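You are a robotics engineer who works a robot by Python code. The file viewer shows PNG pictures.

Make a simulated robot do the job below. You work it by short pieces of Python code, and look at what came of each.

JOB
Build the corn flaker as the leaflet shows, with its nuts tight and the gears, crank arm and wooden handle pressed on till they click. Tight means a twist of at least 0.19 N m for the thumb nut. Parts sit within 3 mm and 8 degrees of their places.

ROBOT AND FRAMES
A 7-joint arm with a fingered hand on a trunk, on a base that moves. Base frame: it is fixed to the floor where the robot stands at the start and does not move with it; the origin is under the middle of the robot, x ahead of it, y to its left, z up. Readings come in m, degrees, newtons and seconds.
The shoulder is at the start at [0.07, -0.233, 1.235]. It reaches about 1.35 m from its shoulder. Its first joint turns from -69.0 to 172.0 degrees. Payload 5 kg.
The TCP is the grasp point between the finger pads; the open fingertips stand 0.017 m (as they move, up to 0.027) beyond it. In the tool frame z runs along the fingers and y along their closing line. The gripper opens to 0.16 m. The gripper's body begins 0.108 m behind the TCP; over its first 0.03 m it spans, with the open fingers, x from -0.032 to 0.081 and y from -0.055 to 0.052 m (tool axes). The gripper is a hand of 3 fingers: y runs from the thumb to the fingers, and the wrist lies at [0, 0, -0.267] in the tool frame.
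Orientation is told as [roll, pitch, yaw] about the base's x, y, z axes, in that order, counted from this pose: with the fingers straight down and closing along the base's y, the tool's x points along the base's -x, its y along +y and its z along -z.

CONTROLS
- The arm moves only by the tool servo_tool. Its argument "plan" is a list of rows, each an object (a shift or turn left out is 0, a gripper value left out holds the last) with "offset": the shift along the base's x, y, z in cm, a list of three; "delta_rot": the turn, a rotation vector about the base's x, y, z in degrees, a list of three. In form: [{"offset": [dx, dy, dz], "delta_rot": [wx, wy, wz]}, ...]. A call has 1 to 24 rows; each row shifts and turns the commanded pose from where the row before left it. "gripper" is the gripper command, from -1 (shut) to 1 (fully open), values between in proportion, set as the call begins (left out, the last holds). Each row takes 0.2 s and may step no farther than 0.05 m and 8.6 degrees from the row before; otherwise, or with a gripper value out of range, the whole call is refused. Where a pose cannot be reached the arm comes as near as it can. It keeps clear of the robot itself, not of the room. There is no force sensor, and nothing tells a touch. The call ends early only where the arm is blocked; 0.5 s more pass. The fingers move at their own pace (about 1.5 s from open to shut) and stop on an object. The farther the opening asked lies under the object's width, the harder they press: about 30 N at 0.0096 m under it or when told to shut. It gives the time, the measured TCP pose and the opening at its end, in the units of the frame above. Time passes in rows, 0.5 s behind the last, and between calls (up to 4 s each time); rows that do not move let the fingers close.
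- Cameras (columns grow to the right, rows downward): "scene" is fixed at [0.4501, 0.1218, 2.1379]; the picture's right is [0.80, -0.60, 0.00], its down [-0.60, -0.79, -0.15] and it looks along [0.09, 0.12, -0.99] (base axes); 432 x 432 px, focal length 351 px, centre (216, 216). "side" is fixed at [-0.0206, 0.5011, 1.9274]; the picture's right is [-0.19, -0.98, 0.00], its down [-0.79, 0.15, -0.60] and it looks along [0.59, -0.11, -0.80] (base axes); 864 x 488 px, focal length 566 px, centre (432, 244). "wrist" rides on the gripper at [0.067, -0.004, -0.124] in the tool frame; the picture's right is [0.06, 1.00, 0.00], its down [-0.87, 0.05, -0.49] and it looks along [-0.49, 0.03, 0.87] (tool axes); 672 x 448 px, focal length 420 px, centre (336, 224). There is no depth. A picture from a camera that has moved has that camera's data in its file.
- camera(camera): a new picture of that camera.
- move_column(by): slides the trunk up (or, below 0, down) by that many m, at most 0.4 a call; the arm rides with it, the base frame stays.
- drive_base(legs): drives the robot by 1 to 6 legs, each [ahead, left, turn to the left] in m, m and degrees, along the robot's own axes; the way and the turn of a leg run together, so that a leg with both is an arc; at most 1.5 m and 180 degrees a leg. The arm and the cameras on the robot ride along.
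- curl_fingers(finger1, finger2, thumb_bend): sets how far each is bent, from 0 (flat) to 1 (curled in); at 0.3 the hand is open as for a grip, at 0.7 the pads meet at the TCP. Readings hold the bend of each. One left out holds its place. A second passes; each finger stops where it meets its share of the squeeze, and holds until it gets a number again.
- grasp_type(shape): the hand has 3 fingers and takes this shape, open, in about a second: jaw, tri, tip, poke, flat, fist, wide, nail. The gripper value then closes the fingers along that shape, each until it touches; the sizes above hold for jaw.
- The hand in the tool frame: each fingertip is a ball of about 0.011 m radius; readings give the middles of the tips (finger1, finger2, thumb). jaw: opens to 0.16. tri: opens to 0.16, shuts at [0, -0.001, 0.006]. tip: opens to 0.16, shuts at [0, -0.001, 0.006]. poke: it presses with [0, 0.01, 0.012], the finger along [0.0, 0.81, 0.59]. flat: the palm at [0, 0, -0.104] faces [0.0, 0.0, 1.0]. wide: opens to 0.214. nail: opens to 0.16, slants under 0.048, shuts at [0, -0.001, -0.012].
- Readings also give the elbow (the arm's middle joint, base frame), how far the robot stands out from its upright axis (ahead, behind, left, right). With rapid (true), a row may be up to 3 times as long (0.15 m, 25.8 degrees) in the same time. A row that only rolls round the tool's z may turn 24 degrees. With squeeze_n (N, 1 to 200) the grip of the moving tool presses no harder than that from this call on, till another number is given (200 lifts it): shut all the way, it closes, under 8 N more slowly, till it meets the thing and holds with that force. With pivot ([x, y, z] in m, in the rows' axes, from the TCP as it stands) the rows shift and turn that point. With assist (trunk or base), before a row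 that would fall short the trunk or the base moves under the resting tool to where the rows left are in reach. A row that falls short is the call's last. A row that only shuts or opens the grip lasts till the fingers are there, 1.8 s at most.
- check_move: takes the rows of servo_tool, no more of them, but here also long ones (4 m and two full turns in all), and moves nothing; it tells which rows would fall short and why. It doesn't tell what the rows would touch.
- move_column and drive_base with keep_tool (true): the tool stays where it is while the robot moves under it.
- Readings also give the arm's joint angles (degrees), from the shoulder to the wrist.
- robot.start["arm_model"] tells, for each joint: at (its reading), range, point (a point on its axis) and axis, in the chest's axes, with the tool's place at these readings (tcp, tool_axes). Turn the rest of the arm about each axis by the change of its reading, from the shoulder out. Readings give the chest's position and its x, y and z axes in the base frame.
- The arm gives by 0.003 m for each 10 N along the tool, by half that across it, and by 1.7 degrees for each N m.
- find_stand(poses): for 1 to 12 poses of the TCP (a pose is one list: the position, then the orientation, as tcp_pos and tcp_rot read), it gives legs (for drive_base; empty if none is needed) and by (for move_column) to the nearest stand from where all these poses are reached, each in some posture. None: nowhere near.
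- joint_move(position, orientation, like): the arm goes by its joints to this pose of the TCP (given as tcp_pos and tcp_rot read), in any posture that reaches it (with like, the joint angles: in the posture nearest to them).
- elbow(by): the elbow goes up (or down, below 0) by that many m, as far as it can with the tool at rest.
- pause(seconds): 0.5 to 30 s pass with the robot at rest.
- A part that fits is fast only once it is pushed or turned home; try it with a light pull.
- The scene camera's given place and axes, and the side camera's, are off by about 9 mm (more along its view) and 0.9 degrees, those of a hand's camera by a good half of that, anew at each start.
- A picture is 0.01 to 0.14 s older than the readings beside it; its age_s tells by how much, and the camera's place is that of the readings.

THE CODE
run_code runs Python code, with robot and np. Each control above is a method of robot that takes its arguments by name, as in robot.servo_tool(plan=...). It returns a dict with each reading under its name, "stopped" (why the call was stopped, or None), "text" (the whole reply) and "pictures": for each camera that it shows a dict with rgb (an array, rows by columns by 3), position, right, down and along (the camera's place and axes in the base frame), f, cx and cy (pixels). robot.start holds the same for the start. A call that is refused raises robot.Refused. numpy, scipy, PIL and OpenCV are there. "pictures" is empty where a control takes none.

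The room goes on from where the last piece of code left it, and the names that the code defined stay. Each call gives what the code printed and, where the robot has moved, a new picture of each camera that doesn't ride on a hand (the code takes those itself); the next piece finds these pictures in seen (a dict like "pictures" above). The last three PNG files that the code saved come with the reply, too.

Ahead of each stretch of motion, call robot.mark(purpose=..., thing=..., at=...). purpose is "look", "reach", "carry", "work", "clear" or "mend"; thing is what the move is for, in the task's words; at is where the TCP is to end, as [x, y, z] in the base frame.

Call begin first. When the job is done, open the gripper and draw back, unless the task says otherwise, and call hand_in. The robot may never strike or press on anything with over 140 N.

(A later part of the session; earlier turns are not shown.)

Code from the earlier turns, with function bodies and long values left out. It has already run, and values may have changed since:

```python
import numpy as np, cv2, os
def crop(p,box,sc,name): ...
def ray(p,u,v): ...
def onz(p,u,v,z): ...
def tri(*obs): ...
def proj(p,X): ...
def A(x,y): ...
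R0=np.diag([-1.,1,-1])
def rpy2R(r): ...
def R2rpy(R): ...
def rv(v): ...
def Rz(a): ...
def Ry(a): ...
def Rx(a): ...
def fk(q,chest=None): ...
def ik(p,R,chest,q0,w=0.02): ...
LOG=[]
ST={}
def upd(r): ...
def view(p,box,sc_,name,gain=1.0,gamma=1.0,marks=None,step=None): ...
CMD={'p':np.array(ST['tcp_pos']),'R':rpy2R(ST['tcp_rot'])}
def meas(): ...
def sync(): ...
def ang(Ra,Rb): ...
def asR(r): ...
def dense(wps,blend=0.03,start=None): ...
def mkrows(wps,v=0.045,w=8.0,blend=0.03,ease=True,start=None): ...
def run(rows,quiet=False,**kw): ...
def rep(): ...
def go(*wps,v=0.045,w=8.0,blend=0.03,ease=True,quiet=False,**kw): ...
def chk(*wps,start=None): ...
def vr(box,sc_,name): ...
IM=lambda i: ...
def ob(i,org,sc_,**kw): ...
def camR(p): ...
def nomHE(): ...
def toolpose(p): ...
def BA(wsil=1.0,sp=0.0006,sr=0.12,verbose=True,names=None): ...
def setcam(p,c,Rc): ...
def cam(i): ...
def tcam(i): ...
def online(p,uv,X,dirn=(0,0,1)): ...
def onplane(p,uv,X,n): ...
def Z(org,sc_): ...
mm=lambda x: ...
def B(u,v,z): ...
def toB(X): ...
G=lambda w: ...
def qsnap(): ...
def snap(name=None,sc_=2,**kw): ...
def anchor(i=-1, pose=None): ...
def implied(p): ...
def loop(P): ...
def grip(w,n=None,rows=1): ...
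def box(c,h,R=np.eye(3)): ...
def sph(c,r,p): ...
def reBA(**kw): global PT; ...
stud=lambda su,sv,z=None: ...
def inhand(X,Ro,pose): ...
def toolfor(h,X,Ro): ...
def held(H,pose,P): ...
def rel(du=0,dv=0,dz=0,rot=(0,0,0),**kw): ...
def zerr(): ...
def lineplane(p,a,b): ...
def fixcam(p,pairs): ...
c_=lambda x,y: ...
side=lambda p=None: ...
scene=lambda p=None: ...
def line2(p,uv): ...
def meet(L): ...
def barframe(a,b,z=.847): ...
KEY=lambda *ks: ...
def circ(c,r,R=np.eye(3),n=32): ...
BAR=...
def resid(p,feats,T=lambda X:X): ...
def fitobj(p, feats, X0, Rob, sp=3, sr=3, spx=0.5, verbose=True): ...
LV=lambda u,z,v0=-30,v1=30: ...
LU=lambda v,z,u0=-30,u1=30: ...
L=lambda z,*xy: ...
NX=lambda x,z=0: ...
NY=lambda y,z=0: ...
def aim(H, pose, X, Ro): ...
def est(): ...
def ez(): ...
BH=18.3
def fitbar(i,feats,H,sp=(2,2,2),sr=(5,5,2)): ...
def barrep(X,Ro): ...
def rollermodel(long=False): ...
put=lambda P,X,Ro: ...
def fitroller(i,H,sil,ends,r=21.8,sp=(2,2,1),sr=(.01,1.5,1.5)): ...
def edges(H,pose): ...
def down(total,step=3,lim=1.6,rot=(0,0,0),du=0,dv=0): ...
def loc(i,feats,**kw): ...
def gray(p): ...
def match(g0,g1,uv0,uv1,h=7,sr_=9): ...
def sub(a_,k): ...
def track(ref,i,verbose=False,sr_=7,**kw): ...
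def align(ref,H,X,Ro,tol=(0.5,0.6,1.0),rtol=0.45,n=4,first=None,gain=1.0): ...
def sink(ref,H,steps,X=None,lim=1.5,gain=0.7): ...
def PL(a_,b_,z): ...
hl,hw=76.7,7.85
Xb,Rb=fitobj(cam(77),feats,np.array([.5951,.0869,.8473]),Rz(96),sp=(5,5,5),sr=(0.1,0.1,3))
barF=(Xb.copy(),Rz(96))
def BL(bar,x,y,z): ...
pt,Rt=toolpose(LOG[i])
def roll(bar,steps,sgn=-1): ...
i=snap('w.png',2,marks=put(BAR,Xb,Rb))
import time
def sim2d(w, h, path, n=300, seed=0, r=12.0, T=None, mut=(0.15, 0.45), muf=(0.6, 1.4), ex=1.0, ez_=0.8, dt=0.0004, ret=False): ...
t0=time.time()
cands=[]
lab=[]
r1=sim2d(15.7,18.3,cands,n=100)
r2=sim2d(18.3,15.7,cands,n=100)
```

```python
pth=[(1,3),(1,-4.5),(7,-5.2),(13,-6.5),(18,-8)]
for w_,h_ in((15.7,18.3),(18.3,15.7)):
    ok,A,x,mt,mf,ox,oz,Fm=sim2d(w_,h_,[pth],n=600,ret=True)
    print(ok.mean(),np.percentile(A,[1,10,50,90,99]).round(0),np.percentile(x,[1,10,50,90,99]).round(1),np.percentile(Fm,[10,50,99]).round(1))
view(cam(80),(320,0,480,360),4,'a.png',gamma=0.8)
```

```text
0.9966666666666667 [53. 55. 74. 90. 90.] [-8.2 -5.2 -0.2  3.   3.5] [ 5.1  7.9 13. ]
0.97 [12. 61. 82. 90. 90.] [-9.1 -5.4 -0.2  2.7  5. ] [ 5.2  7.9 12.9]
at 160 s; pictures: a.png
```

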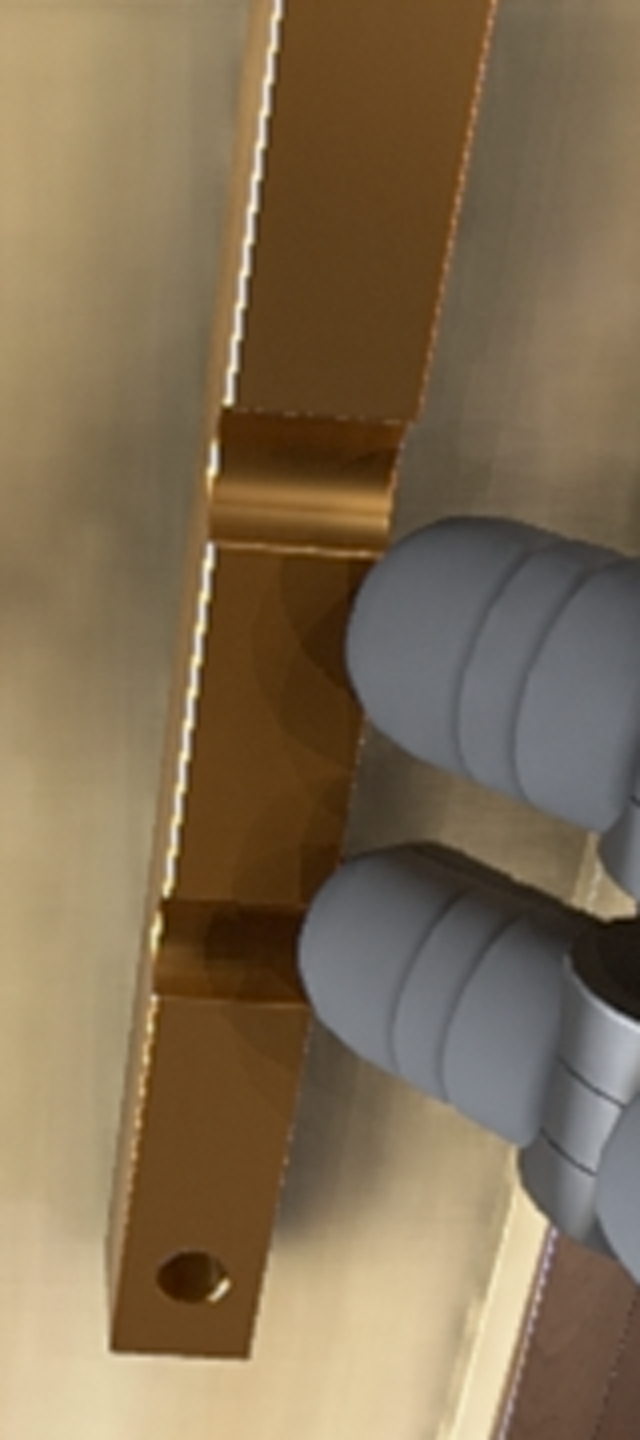

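```python
z4=Z((320,0),4)
LXb=lambda y,z=0:[(-60,y,z),(60,y,z)]
feats=[(LXb(-hw),[z4(276,5),z4(228,400),z4(208,550),z4(166,895)]),(LXb(hw),[z4(498,5),z4(421,410),z4(306,1010)]),((hl,-hw,0),z4(112,1352)),((hl,hw,0),z4(249,1357)),((64.4,0,0),z4(194,1276)),
(NX(-28.6),z4(320,415)),(NX(-17),z4(300,550)),(NX(17),z4(230,902)),(NX(28.6),z4(230,1003))]
Xb,Rb=fitobj(cam(80),feats,BL(barF,0,-13,844.7),Rz(96),sp=(5,5,1.5),sr=(0.1,0.1,3))
yb=R2rpy(Rb@R0)[2];print(mm(Xb),yb)
barF=(Xb.copy(),Rz(yb))
anchor(80)
TH=np.array([0,-34.3,5.])
top=Xb[2]*1000
tgt=BL(barF,0,-hw-1+34.3,top+17+3)
robot.mark(purpose='reach',thing='upper bar (front)',at=tgt.tolist())
go((CMD['p']+[-.002,0,.008],yb),(BL(barF,0,-hw+34.3-4,top+17+7),yb),(tgt,yb),v=0.025,blend=0.008)
i=snap('w.png',2,marks=put(BAR,Xb,Rb))
pt,Rt=toolpose(LOG[i]);print([mm(Rb.T@(pt+Rt@t-Xb)).tolist() for t in np.array(ST['fingertips'])])
```

```text
fit corr [-1.79  0.16  0.74 -0.    0.06 -0.86] res [ 0.3  0.1  0.4  0.2 -1.2 -0.2  1.5 -0.5  0.3 -0.1  1.  -0.5 -0.3 -0.  -0.6  1.2  0.7]
[607.1  85.7 845.4] 95.14219065433299
t 161.2 tcp [0.5817 0.0854 0.8648] [0.0, 0.3, 95.4] err mm [-0.1  2.  -0.6] deg [-0.3  -0.03  0.26] w 0.0469 q [114.4, 48.8, -123.0, 129.9, -69.7, 2.9, -18.3]
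snap 81 pose [581.8  85.1 865.1] [-0.02  0.34 95.44] vs cmd [ 0.   1.6 -0.4] [-0.33 -0.05  0.29]
[[-13.3, 58.4, 12.9], [16.5, 60.4, 13.5], [1.5, -8.9, 14.8]]
at 161 s; pictures: scene, side, w.png
```

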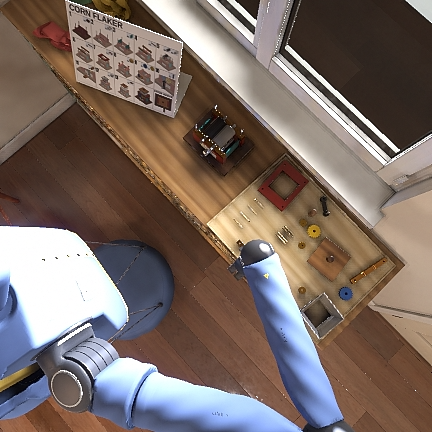

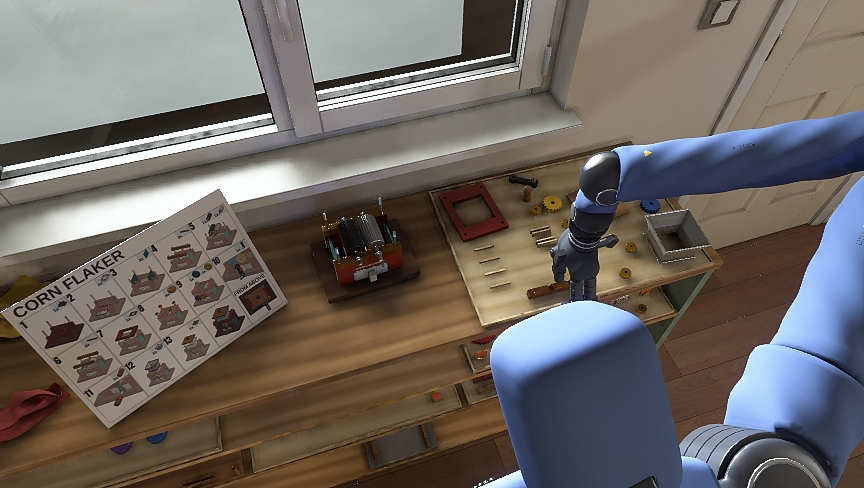

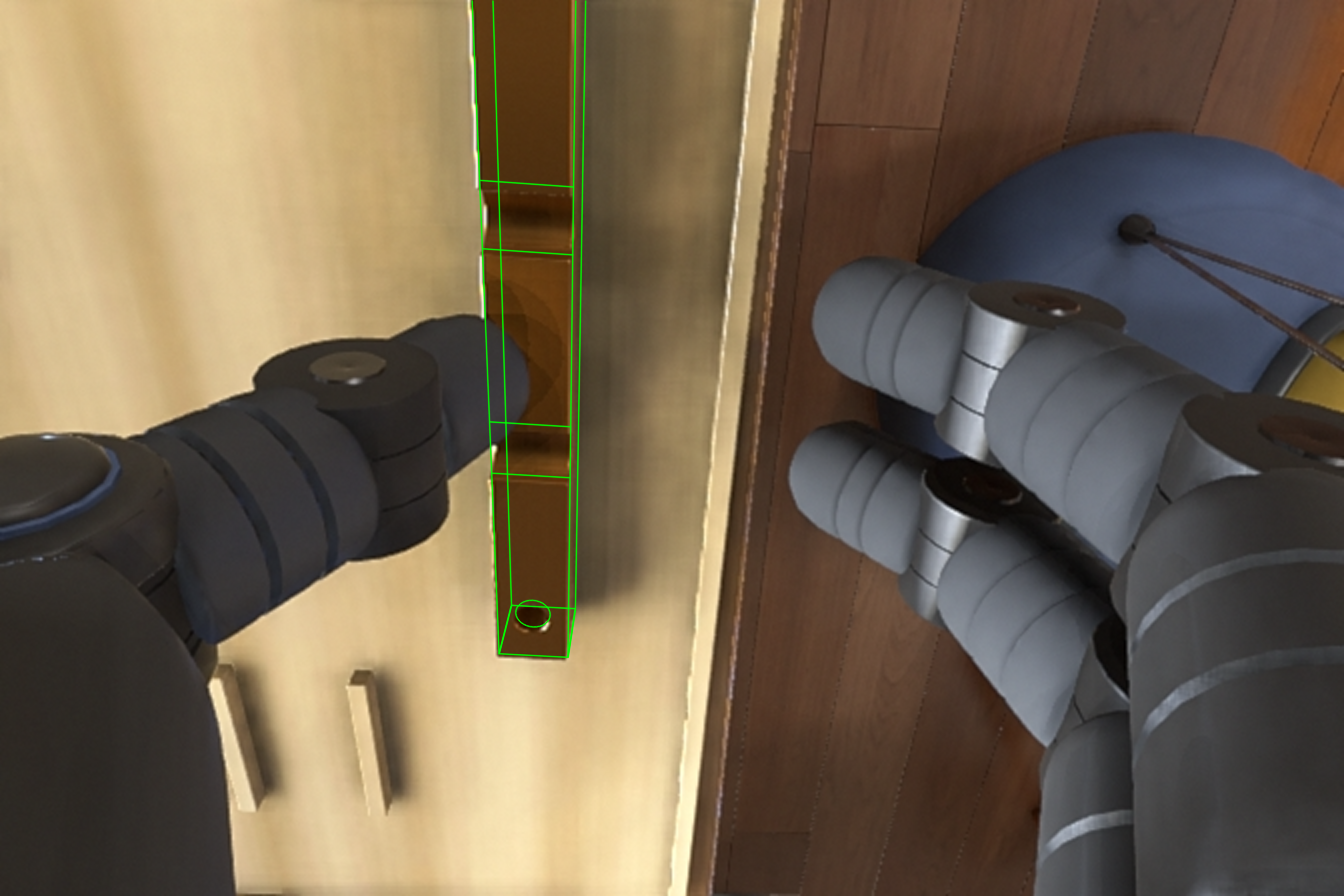

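```python
robot.mark(purpose='work',thing='upper bar (front): roll it over',at=(CMD['p']+Rb@[0,-.017,-.011]).tolist())
roll(barF,[(0,-4),(0.3,-3.3),(3,-0.3),(3.5,-0.5),(3.5,-0.7),(3.5,-0.9),(3.2,-1.0)])
print(mm(ST['fingertips']).tolist())
i=snap('w.png',2,marks=put(BAR,Xb,Rb))
```

```text
t 163.1 tcp [0.5975 0.0852 0.8541] [0.0, 0.3, 95.4] err mm [-1.2  0.2 -0.6] deg [-0.3  -0.03  0.26] w 0.0474 q [113.8, 47.8, -123.8, 127.6, -68.7, 2.9, -19.7]
[[14.7, 33.2, 6.8], [-15.1, 35.0, 6.0], [-0.6, -37.3, 4.8]]
snap 82 pose [598.   85.4 854.2] [ 0.07  0.31 95.41] vs cmd [-0.7  0.5 -0.5] [-0.32  0.04  0.27]
at 163 s; pictures: scene, side, w.png
```

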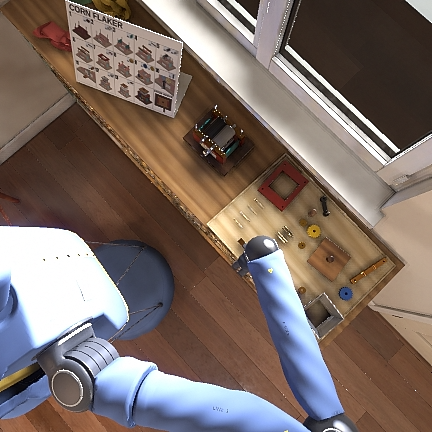

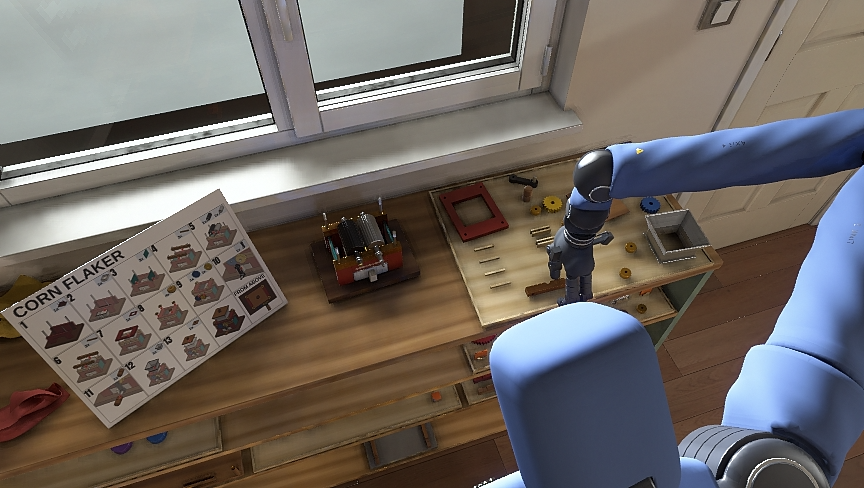

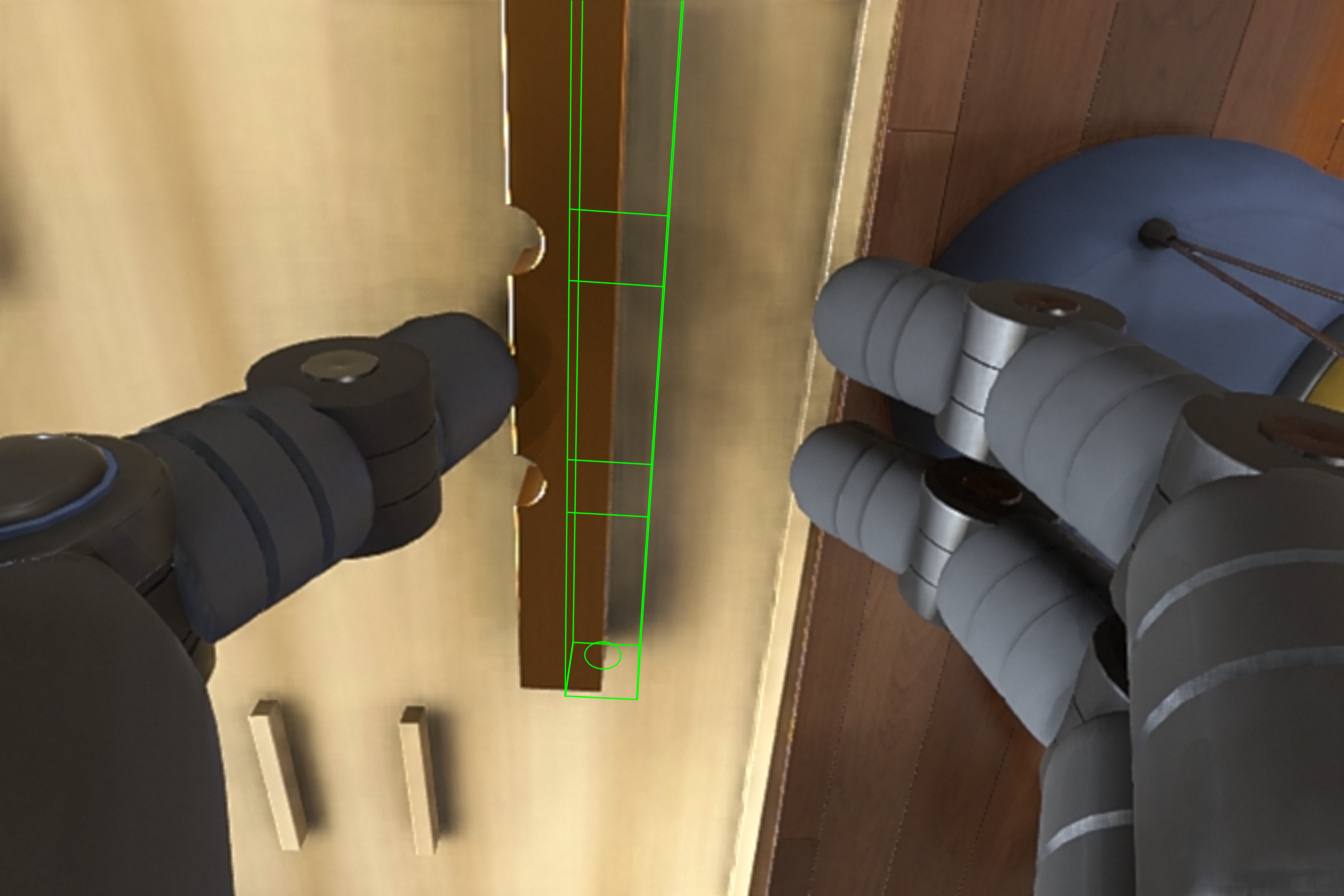

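```python
zb=Z((0,0),2)
h2=BH/2
feats=[(LXb(-h2),[zb(503,5),zb(508,190),zb(511,300),zb(517,530),zb(520,680)]),(LXb(h2),[zb(630,5),zb(621,200),zb(613,400),zb(603,680)]),((hl,-h2,0),zb(520,688)),((hl,h2,0),zb(602,691)),((-28.6,-h2,0),zb(508,206)),((-17,-h2,0),zb(510,276)),((28.6,-h2,0),zb(517,507))]
Xs,Rs_=fitobj(cam(82),feats,BL(barF,0,-9,842.8),Rz(95),sp=(5,5,1.),sr=(10,0.1,3))
ys=R2rpy(Rs_@R0)[2];print(mm(Xs),R2rpy(Rs_@R0))
barS=(Xs.copy(),Rz(ys))
anchor(82)
top=842.8
tgt=BL(barS,0,-h2-1+34.3,top+17+3)
robot.mark(purpose='reach',thing='upper bar (front)',at=tgt.tolist())
go((CMD['p']+[0,0,.007],ys),(BL(barS,0,-h2-3+34.3,top+17+5),ys),(tgt,ys),v=0.012,blend=0.003)
i=snap('w.png',2,marks=put([np.array([[-hl,-h2,0],[hl,-h2,0],[hl,h2,0],[-hl,h2,0]])/1000],BL(barS,0,0,top),barS[1]))
pt,Rt=toolpose(LOG[i]);print([mm(barS[1].T@(pt+Rt@t-BL(barS,0,0,top))).tolist() for t in np.array(ST['fingertips'])])
```

```text
fit corr [ 0.98  0.09 -0.34 -0.34 -0.03  0.11] res [-0.1 -0.2 -0.4 -0.4 -0.   0.1  0.7  0.7  0.2  0.1 -0.2  0.4  0.2 -0.   0.2 -0.1  0.3 -0.8 -0.9]
[615.9  87.5 842.5] [-0.3387 -0.0289 95.1095]
t 164.1 tcp [0.5916 0.0864 0.8633] [-0.3, 0.0, 95.0] err mm [-0.2  1.1  0.5] deg [ 0.03 -0.3  -0.11] w 0.0474 q [114.5, 48.6, -123.2, 128.7, -69.0, 3.2, -18.7]
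snap 83 pose [592.   86.5 862.9] [-0.29 -0.07 94.97] vs cmd [0.1 1.2 0.1] [ 0.1  -0.28 -0.14]
[[-13.4, 57.1, 13.1], [16.4, 58.8, 13.9], [1.0, -11.0, 16.7]]
at 164 s; pictures: scene, side, w.png
```

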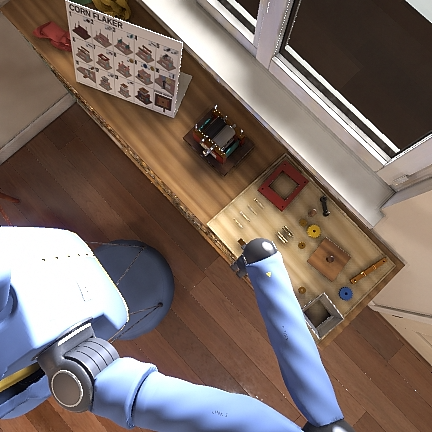

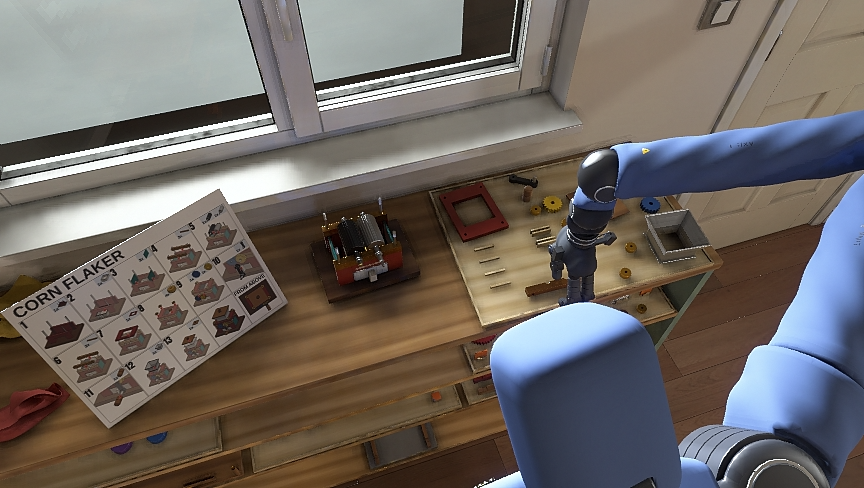

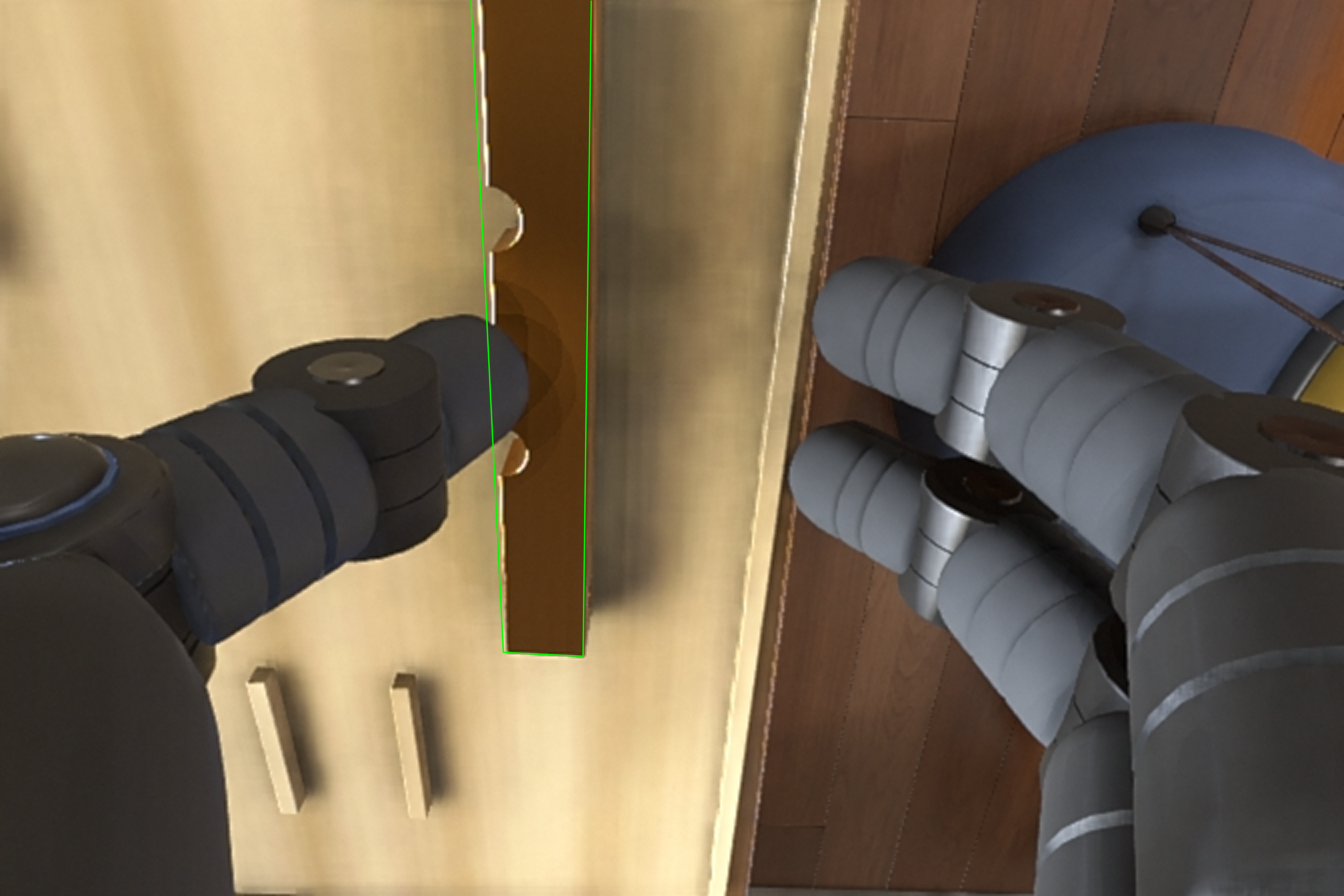

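```python
robot.mark(purpose='work',thing='upper bar (front): roll it over',at=(CMD['p']+Rb@[0,-.017,-.012]).tolist())
roll(barS,[(-1,-4),(0,-4.3),(3,-0.3),(3.5,-0.5),(3.5,-0.7),(3.5,-0.9),(3.5,-1.2)])
print(mm(ST['fingertips']).tolist())
i=snap('w.png',2)
```

```text
t 165.8 tcp [0.6063 0.0885 0.8515] [-0.1, -0.1, 94.9] err mm [-1.5  1.7  0.6] deg [ 0.11 -0.09 -0.21] w 0.0474 q [112.8, 47.5, -123.6, 126.0, -68.0, 2.7, -20.3]
[[14.7, 33.2, 6.8], [-15.1, 35.0, 6.0], [0.5, -35.2, 5.8]]
snap 84 pose [607.9  88.1 851.1] [-0.05 -0.14 94.97] vs cmd [0.1 1.4 0.2] [ 0.15 -0.04 -0.14]
at 166 s; pictures: scene, side, w.png
```

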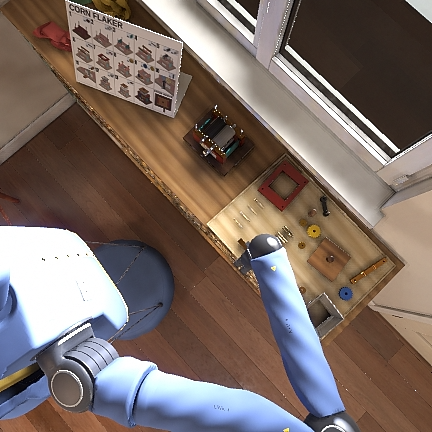

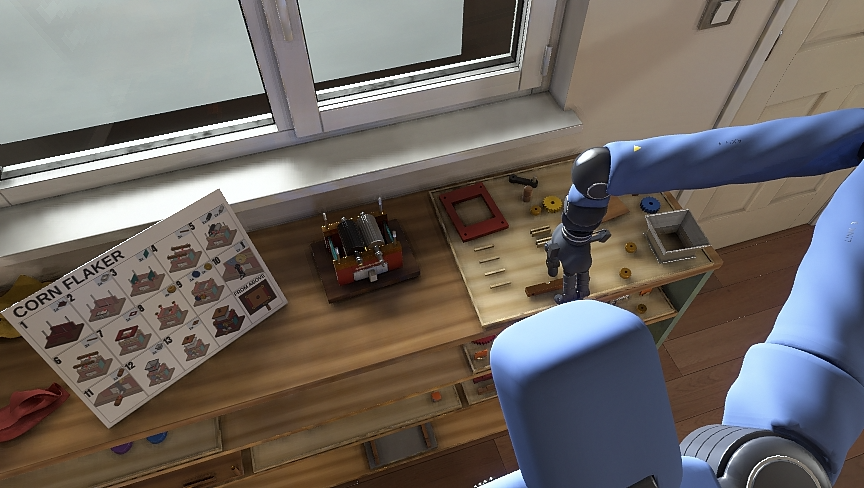

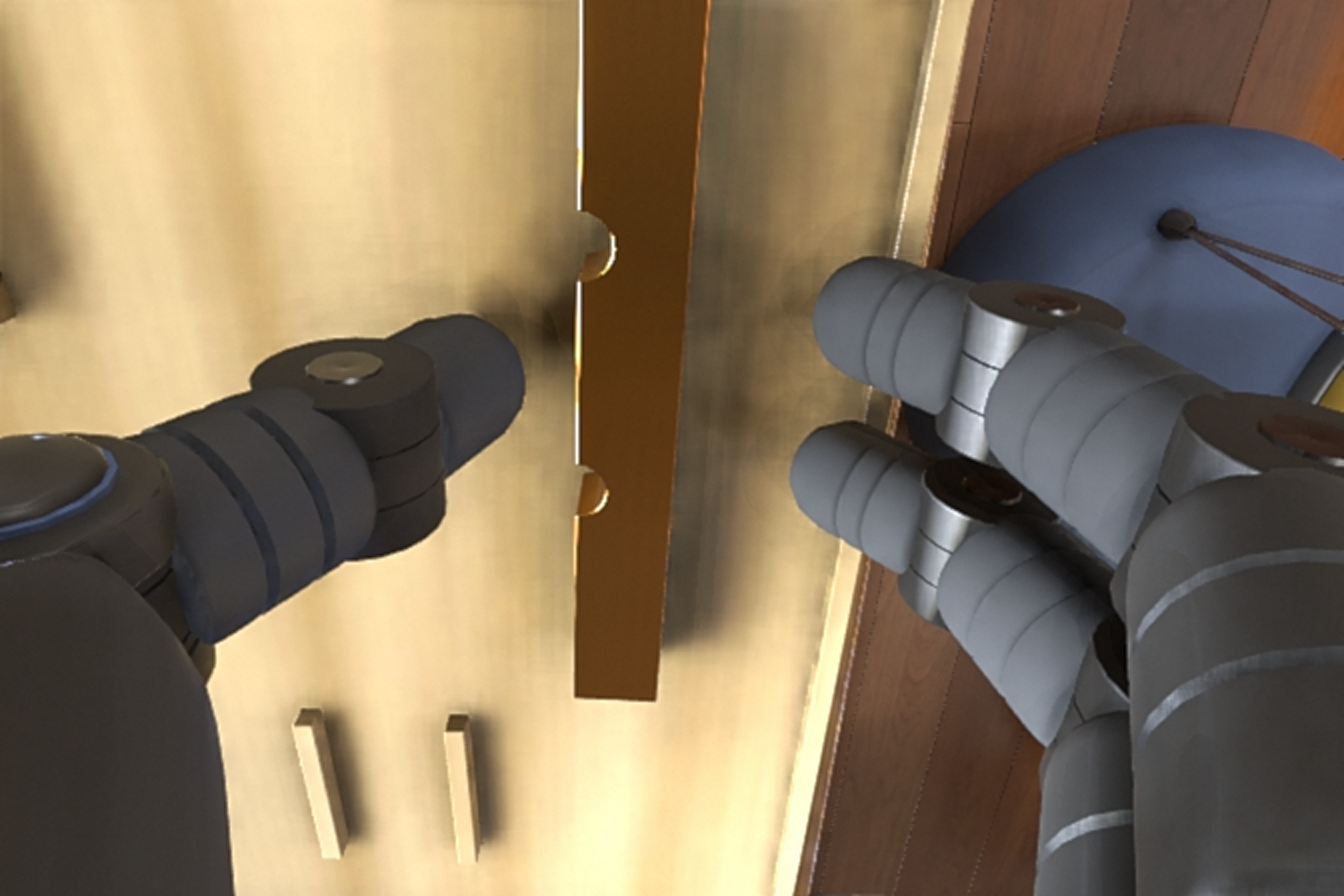

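```python
def sidefeat(l,r,c1,c2,n1,n2,n3):
    return [(LXb(-h2),[zb(*a_) for a_ in l]),(LXb(h2),[zb(*a_) for a_ in r]),((hl,-h2,0),zb(*c1)),((hl,h2,0),zb(*c2)),((-28.6,-h2,0),zb(*n1)),((-17,-h2,0),zb(*n2)),((28.6,-h2,0),zb(*n3))]
f84=sidefeat([(581,5),(579,190),(578,400),(576,600)],[(712,5),(695,200),(679,400),(659,690)],(575,696),(657,701),(579,211),(578,282),(576,516))
X4,R4=fitobj(cam(84),f84,BL(barS,0,0,842.5),Rz(95),sp=(5,5,1.),sr=(0.1,0.1,3));print(mm(X4),R2rpy(R4@R0))
f83=sidefeat([(478,5),(486,170),(492,300),(503,560)],[(594,5),(592,200),(589,400),(585,650)],(506,652),(585,656),(487,186),(490,252),(500,474))
X3,R3=fitobj(cam(83),f83,BL(barS,0,0,842.5),Rz(95),sp=(5,5,1.),sr=(0.1,0.1,3));print(mm(X3),R2rpy(R3@R0))
# how do both outcomes fit the model?
p1=[(1,2.8),(1.3,-4.5),(4.3,-4.8),(7.8,-5.3),(11.3,-6),(14.8,-6.9),(18,-7.9)]
p2=[(2,3.4),(1,-4.9),(4,-5.2),(7.5,-5.7),(11,-6.4),(14.5,-7.3),(18,-8.5)]
ok1,A1,x1,mt,mf,ox,oz,Fm=sim2d(15.7,18.3,[p1],n=1500,ret=True,mut=(0.1,0.5),muf=(0.3,1.3),ez_=1.5,T=1.4)
ok2,A2,x2,*_=sim2d(18.3,15.7,[p2],n=1500,ret=True,mut=(0.1,0.5),muf=(0.3,1.3),ez_=1.5,T=1.4)
sel=ok1[0]&(A2[0]<40)
print(sel.sum());
for nm,v_ in(('mt',mt),('mf',mf),('ox',ox),('oz',oz),('x1',x1[0]),('x2',x2[0]+9.15),('A2',A2[0])): print(nm,np.percentile(v_[sel],[5,25,50,75,95]).round(2))
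```

```text
fit corr [ 0.9   1.79  0.29  0.   -0.02 -0.03] res [-0.2 -0.  -0.5 -0.4 -0.2  0.8  1.1 -0.1 -0.3  0.3  0.5 -0.3 -0.1  0.2  0.   0.4 -0.  -1. ]
[614.   88.2 842.8] [ 0.0039 -0.0248 94.9727]
fit corr [ 0.69  0.66 -0.88  0.01 -0.06 -0.01] res [-0.1 -0.4 -0.5 -0.3  1.5  0.8  0.5  0.4  0.2 -0.3  0.3 -0.3 -0.6 -0.  -0.6  0.6 -0.7 -0.1]
[615.2  88.1 841.6] [ 0.0143 -0.0645 94.99  ]
112
mt [0.11 0.14 0.18 0.34 0.47]
mf [0.32 0.38 0.45 0.72 1.16]
ox [-1.25 -0.45  0.34  0.87  1.78]
oz [-2.04 -0.41  0.66  1.46  2.57]
x1 [-8.42 -4.85 -1.75  2.02  3.13]
x2 [-4.48 -0.29  0.01 13.94 15.17]
A2 [-0.   -0.    0.   14.85 29.49]
at 166 s; pictures: none, as the robot has not moved
```

```python
cands=[];lab=[]
for x0 in(-3,-1.5,0,1.5):
  for pr in(4.5,6.5):
    for dn in(1,3.5):
        cands.append([(x0,3),(x0,-pr),(x0+6,-pr-dn*0.2),(x0+12,-pr-dn*0.55),(x0+19,-pr-dn)]);lab.append((x0,pr,dn))
ra=sim2d(18.3,15.7,cands,n=150,mut=(0.2,0.45),muf=(0.35,0.6),ez_=1.0);rb=sim2d(18.3,15.7,cands,n=150,mut=(0.15,0.45),muf=(0.6,1.3),ez_=1.0)
for l,a_,b_ in zip(lab,ra,rb): print(l,round(a_,2),round(b_,2))
```

```text
(-3, 4.5, 1) 0.11 0.56
(-3, 4.5, 3.5) 0.33 0.59
(-3, 6.5, 1) 0.31 0.63
(-3, 6.5, 3.5) 0.59 0.65
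(-1.5, 4.5, 1) 0.28 0.79
(-1.5, 4.5, 3.5) 0.64 0.83
(-1.5, 6.5, 1) 0.61 0.89
(-1.5, 6.5, 3.5) 0.87 0.91
(0, 4.5, 1) 0.47 0.91
(0, 4.5, 3.5) 0.81 0.95
(0, 6.5, 1) 0.81 0.99
(0, 6.5, 3.5) 0.96 0.99
(1.5, 4.5, 1) 0.49 0.9
(1.5, 4.5, 3.5) 0.78 0.99
(1.5, 6.5, 1) 0.87 1.0
(1.5, 6.5, 3.5) 0.96 1.0
at 166 s; pictures: none, as the robot has not moved
```

```python
barS=(np.array([.6143,.0882,.8423]),Rz(95));ys=95;top=842.3
anchor(84)
tgt=BL(barS,0,-h2+34.7,top+17+2.5)
robot.mark(purpose='mend',thing='upper bar (front): roll it over',at=tgt.tolist())
go((CMD['p']+[-.003,0,.009],ys),(BL(barS,0,-h2-3+34.7,top+17+4.5),ys),(tgt,ys),v=0.012,blend=0.003)
i=snap('w0.png',2,marks=put([np.array([[-hl,-h2,0],[hl,-h2,0],[hl,h2,0],[-hl,h2,0]])/1000],BL(barS,0,0,top),barS[1]))
pt,Rt=toolpose(LOG[i]);th=barS[1].T@(pt+Rt@np.array([0,-.0347,.005])-BL(barS,0,0,top))*1000;print(th)
dx=th[1]+h2;dz=th[2]-12
roll(barS,[(dx,-dz-2),(0,-5),(3,-0.3),(3.5,-0.5),(3.5,-0.7),(4,-0.9),(4,-1.1)])
print(mm(ST['fingertips']).tolist())
i=snap('w.png',2)
```

```text
t 166.9 tcp [0.589  0.0859 0.8618] [-0.2, -0.1, 94.9] err mm [ 0.2 -0.1  0. ] deg [ 0.12 -0.19 -0.1 ] w 0.0477 q [113.8, 48.8, -123.1, 128.8, -69.0, 2.7, -18.8]
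snap 85 pose [590.   84.8 861.8] [-0.21 -0.11 94.92] vs cmd [ 1.1 -1.2  0. ] [ 0.12 -0.2  -0.08]
[ -1.2895 -10.1744  14.6337]
t 168.8 tcp [0.6052 0.0868 0.8515] [0.4, 0.1, 95.0] err mm [-0.6 -0.7  2.8] deg [-0.13  0.39 -0.  ] w 0.0477 q [112.7, 47.4, -123.8, 126.0, -68.2, 2.9, -20.3]
[[15.2, 36.2, 6.5], [-15.1, 35.0, 6.0], [-0.5, -37.7, 5.3]]
snap 86 pose [605.3  86.4 851.7] [ 0.36  0.1  94.99] vs cmd [-0.4 -1.1  3. ] [-0.13  0.35 -0.01]
at 169 s; pictures: scene, side, w0.png, w.png
```

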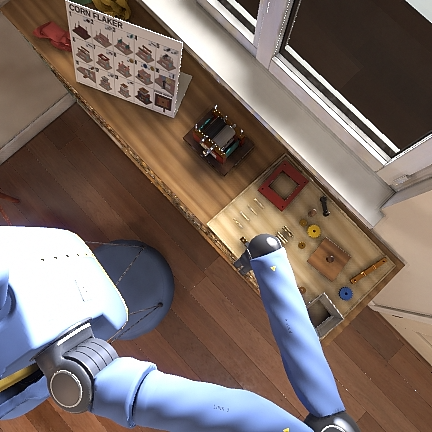

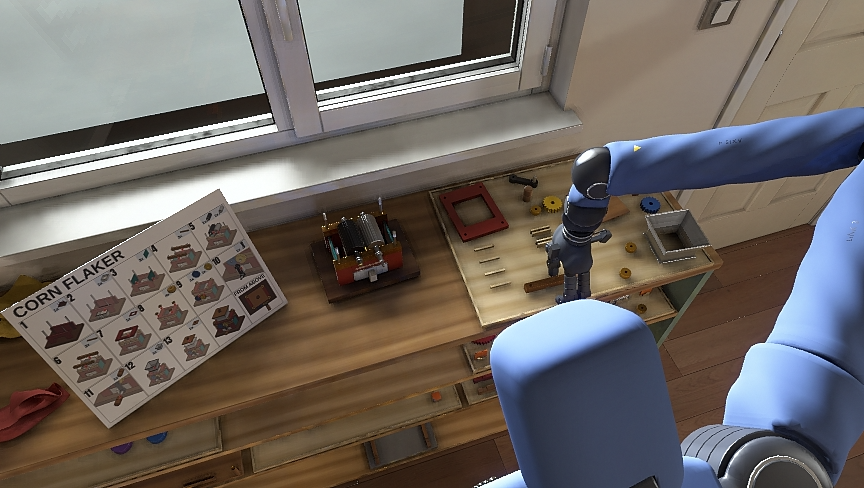

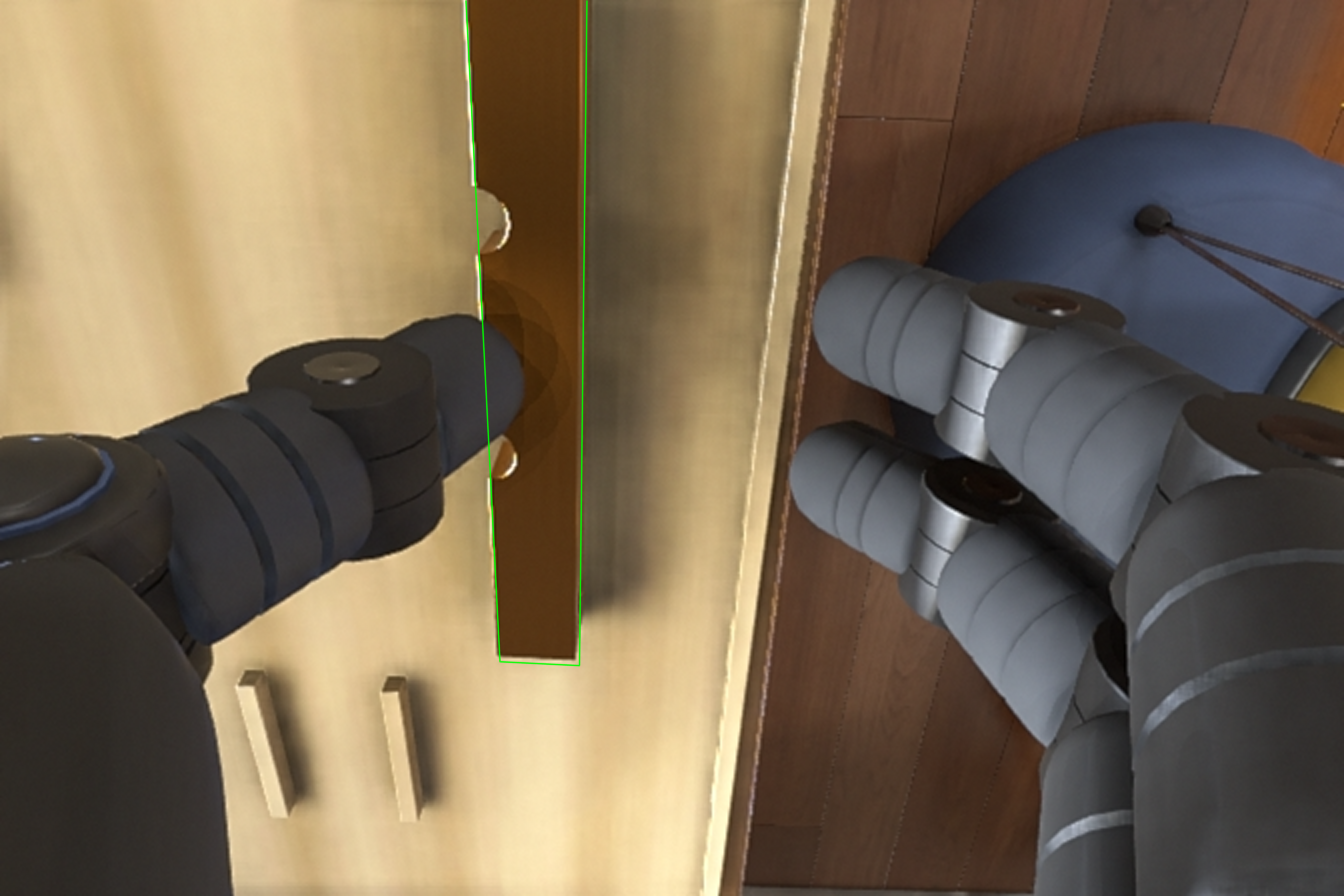

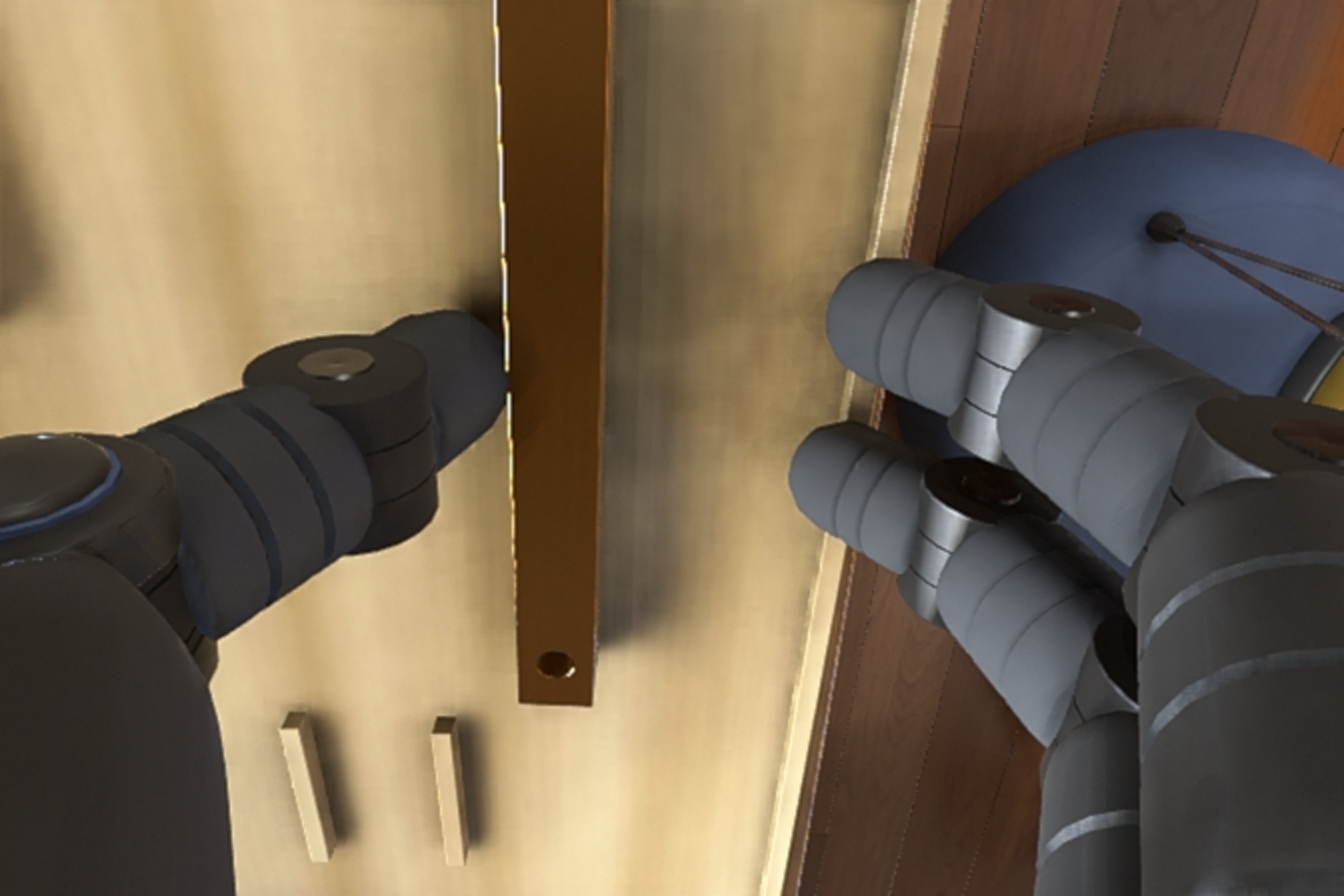

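```python
f86=[(LXb(-hw),[zb(496,5),zb(502,200),zb(506,300),zb(515,560)]),(LXb(hw),[zb(609,5),zb(604,250),zb(598,480),zb(593,690)]),((hl,-hw,0),zb(519,704)),((hl,hw,0),zb(592,706)),((64.4,0,0),zb(556,664))]
Xb,Rb=fitobj(cam(86),f86,BL(barS,0,-10,845.5),Rz(95),sp=(5,5,1.5),sr=(0.1,0.1,3));yb=R2rpy(Rb@R0)[2];print(mm(Xb),yb)
barF=(Xb.copy(),Rz(yb))
tgt=BL(barF,0,0,847.5)
robot.mark(purpose='reach',thing='upper bar (front)',at=tgt.tolist())
CMD['R']=toolpose(LOG[86])[1]
go((CMD['p']+[.003,0,.005],yb),(BL(barF,0,3,852),yb),(tgt,yb),v=0.015,blend=0.004)
i=snap('w.png',2,marks=put(BAR[:3],Xb,Rb))
```

```text
fit corr [-0.72  0.12 -0.54 -0.    0.01 -0.02] res [-0.1  0.2 -0.1 -0.1  0.3 -0.2 -0.1 -0.1  0.3 -0.   0.2  0.5 -0.1 -0.4]
[624.2  88.3 845. ] 94.98461741538755
t 169.6 tcp [0.6242 0.0897 0.8463] [-0.3, -0.2, 95.0] err mm [-0.   1.4 -1.2] deg [ 0.23 -0.28  0.01] w 0.047 q [112.0, 46.9, -123.4, 123.9, -67.8, 2.6, -21.6]
snap 87 pose [624.8  89.3 847.8] [-0.31 -0.16 94.97] vs cmd [0.6 0.9 0.3] [ 0.18 -0.29 -0.01]
at 170 s; pictures: scene, side, w.png
```

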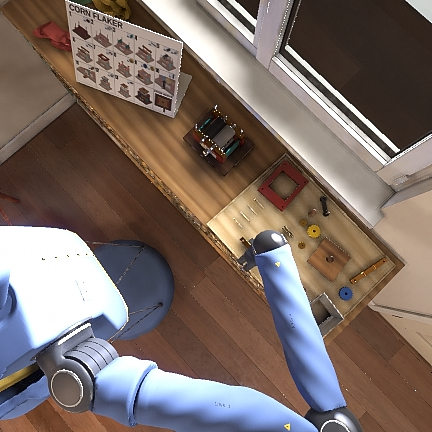

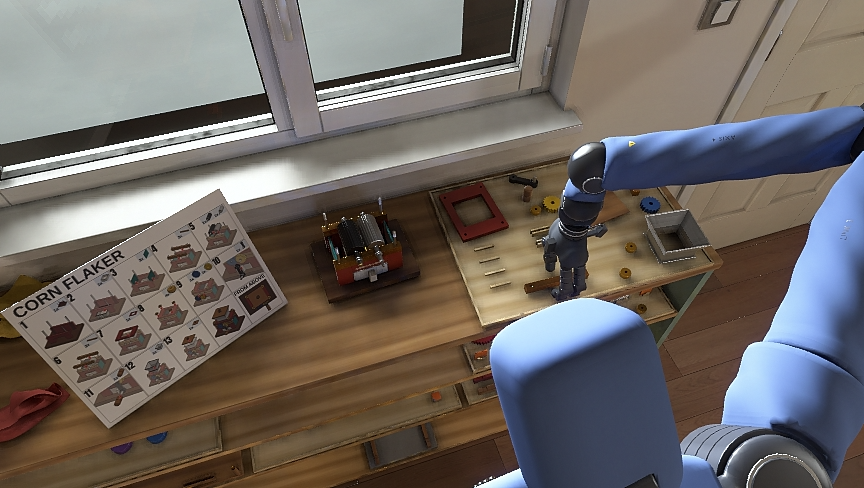

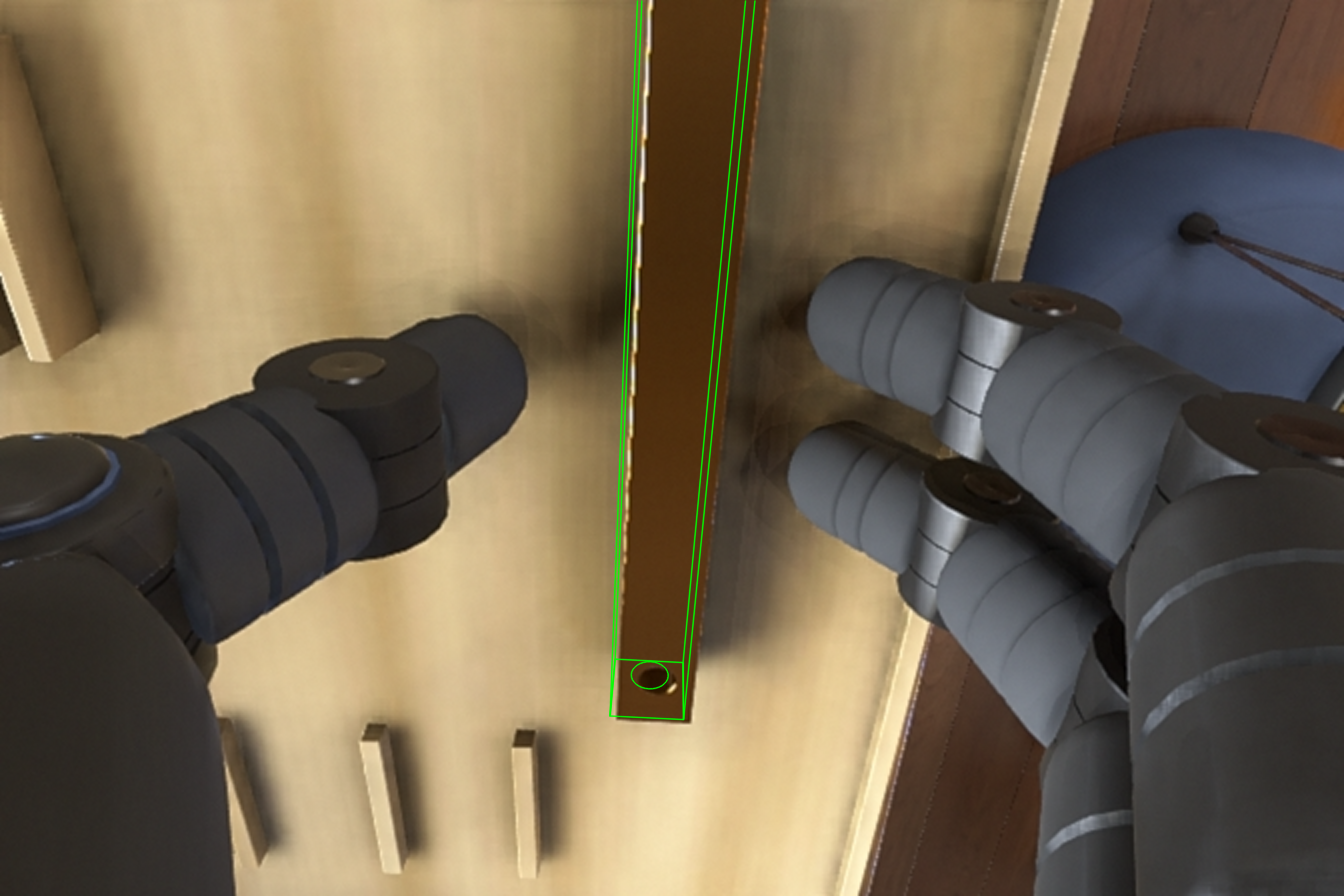

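```python
rel(0.0,0,-1.5,quiet=True,gripper=G(0.024))
grip(0,25)
robot.mark(purpose='carry',thing='upper bar (front)',at=B(-50.1,0,992).tolist())
go((CMD['p']+[0,0,.03],CMD['R']),v=0.015)
print(mm(ST['fingertips']).tolist())
i=snap('w.png',2)
```

```text
t 171.3 tcp [0.6243 0.0871 0.8459] [-0.5, 0.0, 95.0] err mm [ 0.1 -1.2 -0.1] deg [ 0.04 -0.5   0.02] w 0.0221 q [111.9, 46.9, -123.5, 123.9, -67.7, 2.4, -21.7]
tips [[15.5, 16.8, 4.2], [-15.5, 16.9, 4.4], [0.1, -14.8, 2.2]] [0.67, 0.67, 0.66]
t 172.4 tcp [0.6256 0.0874 0.876 ] [-0.6, 0.0, 95.0] err mm [ 1.4 -0.9 -0. ] deg [ 0.05 -0.6   0.02] w 0.0214 q [115.0, 47.2, -122.8, 124.6, -69.2, 5.4, -21.2]
[[15.5, 16.8, 4.2], [-14.6, 17.4, 5.4], [-0.1, -15.8, 1.5]]
snap 88 pose [626.7  87.2 876.7] [-0.53 -0.05 94.98] vs cmd [ 2.5 -1.2  0.7] [ 0.1  -0.52  0.  ]
at 172 s; pictures: scene, side, w.png
```

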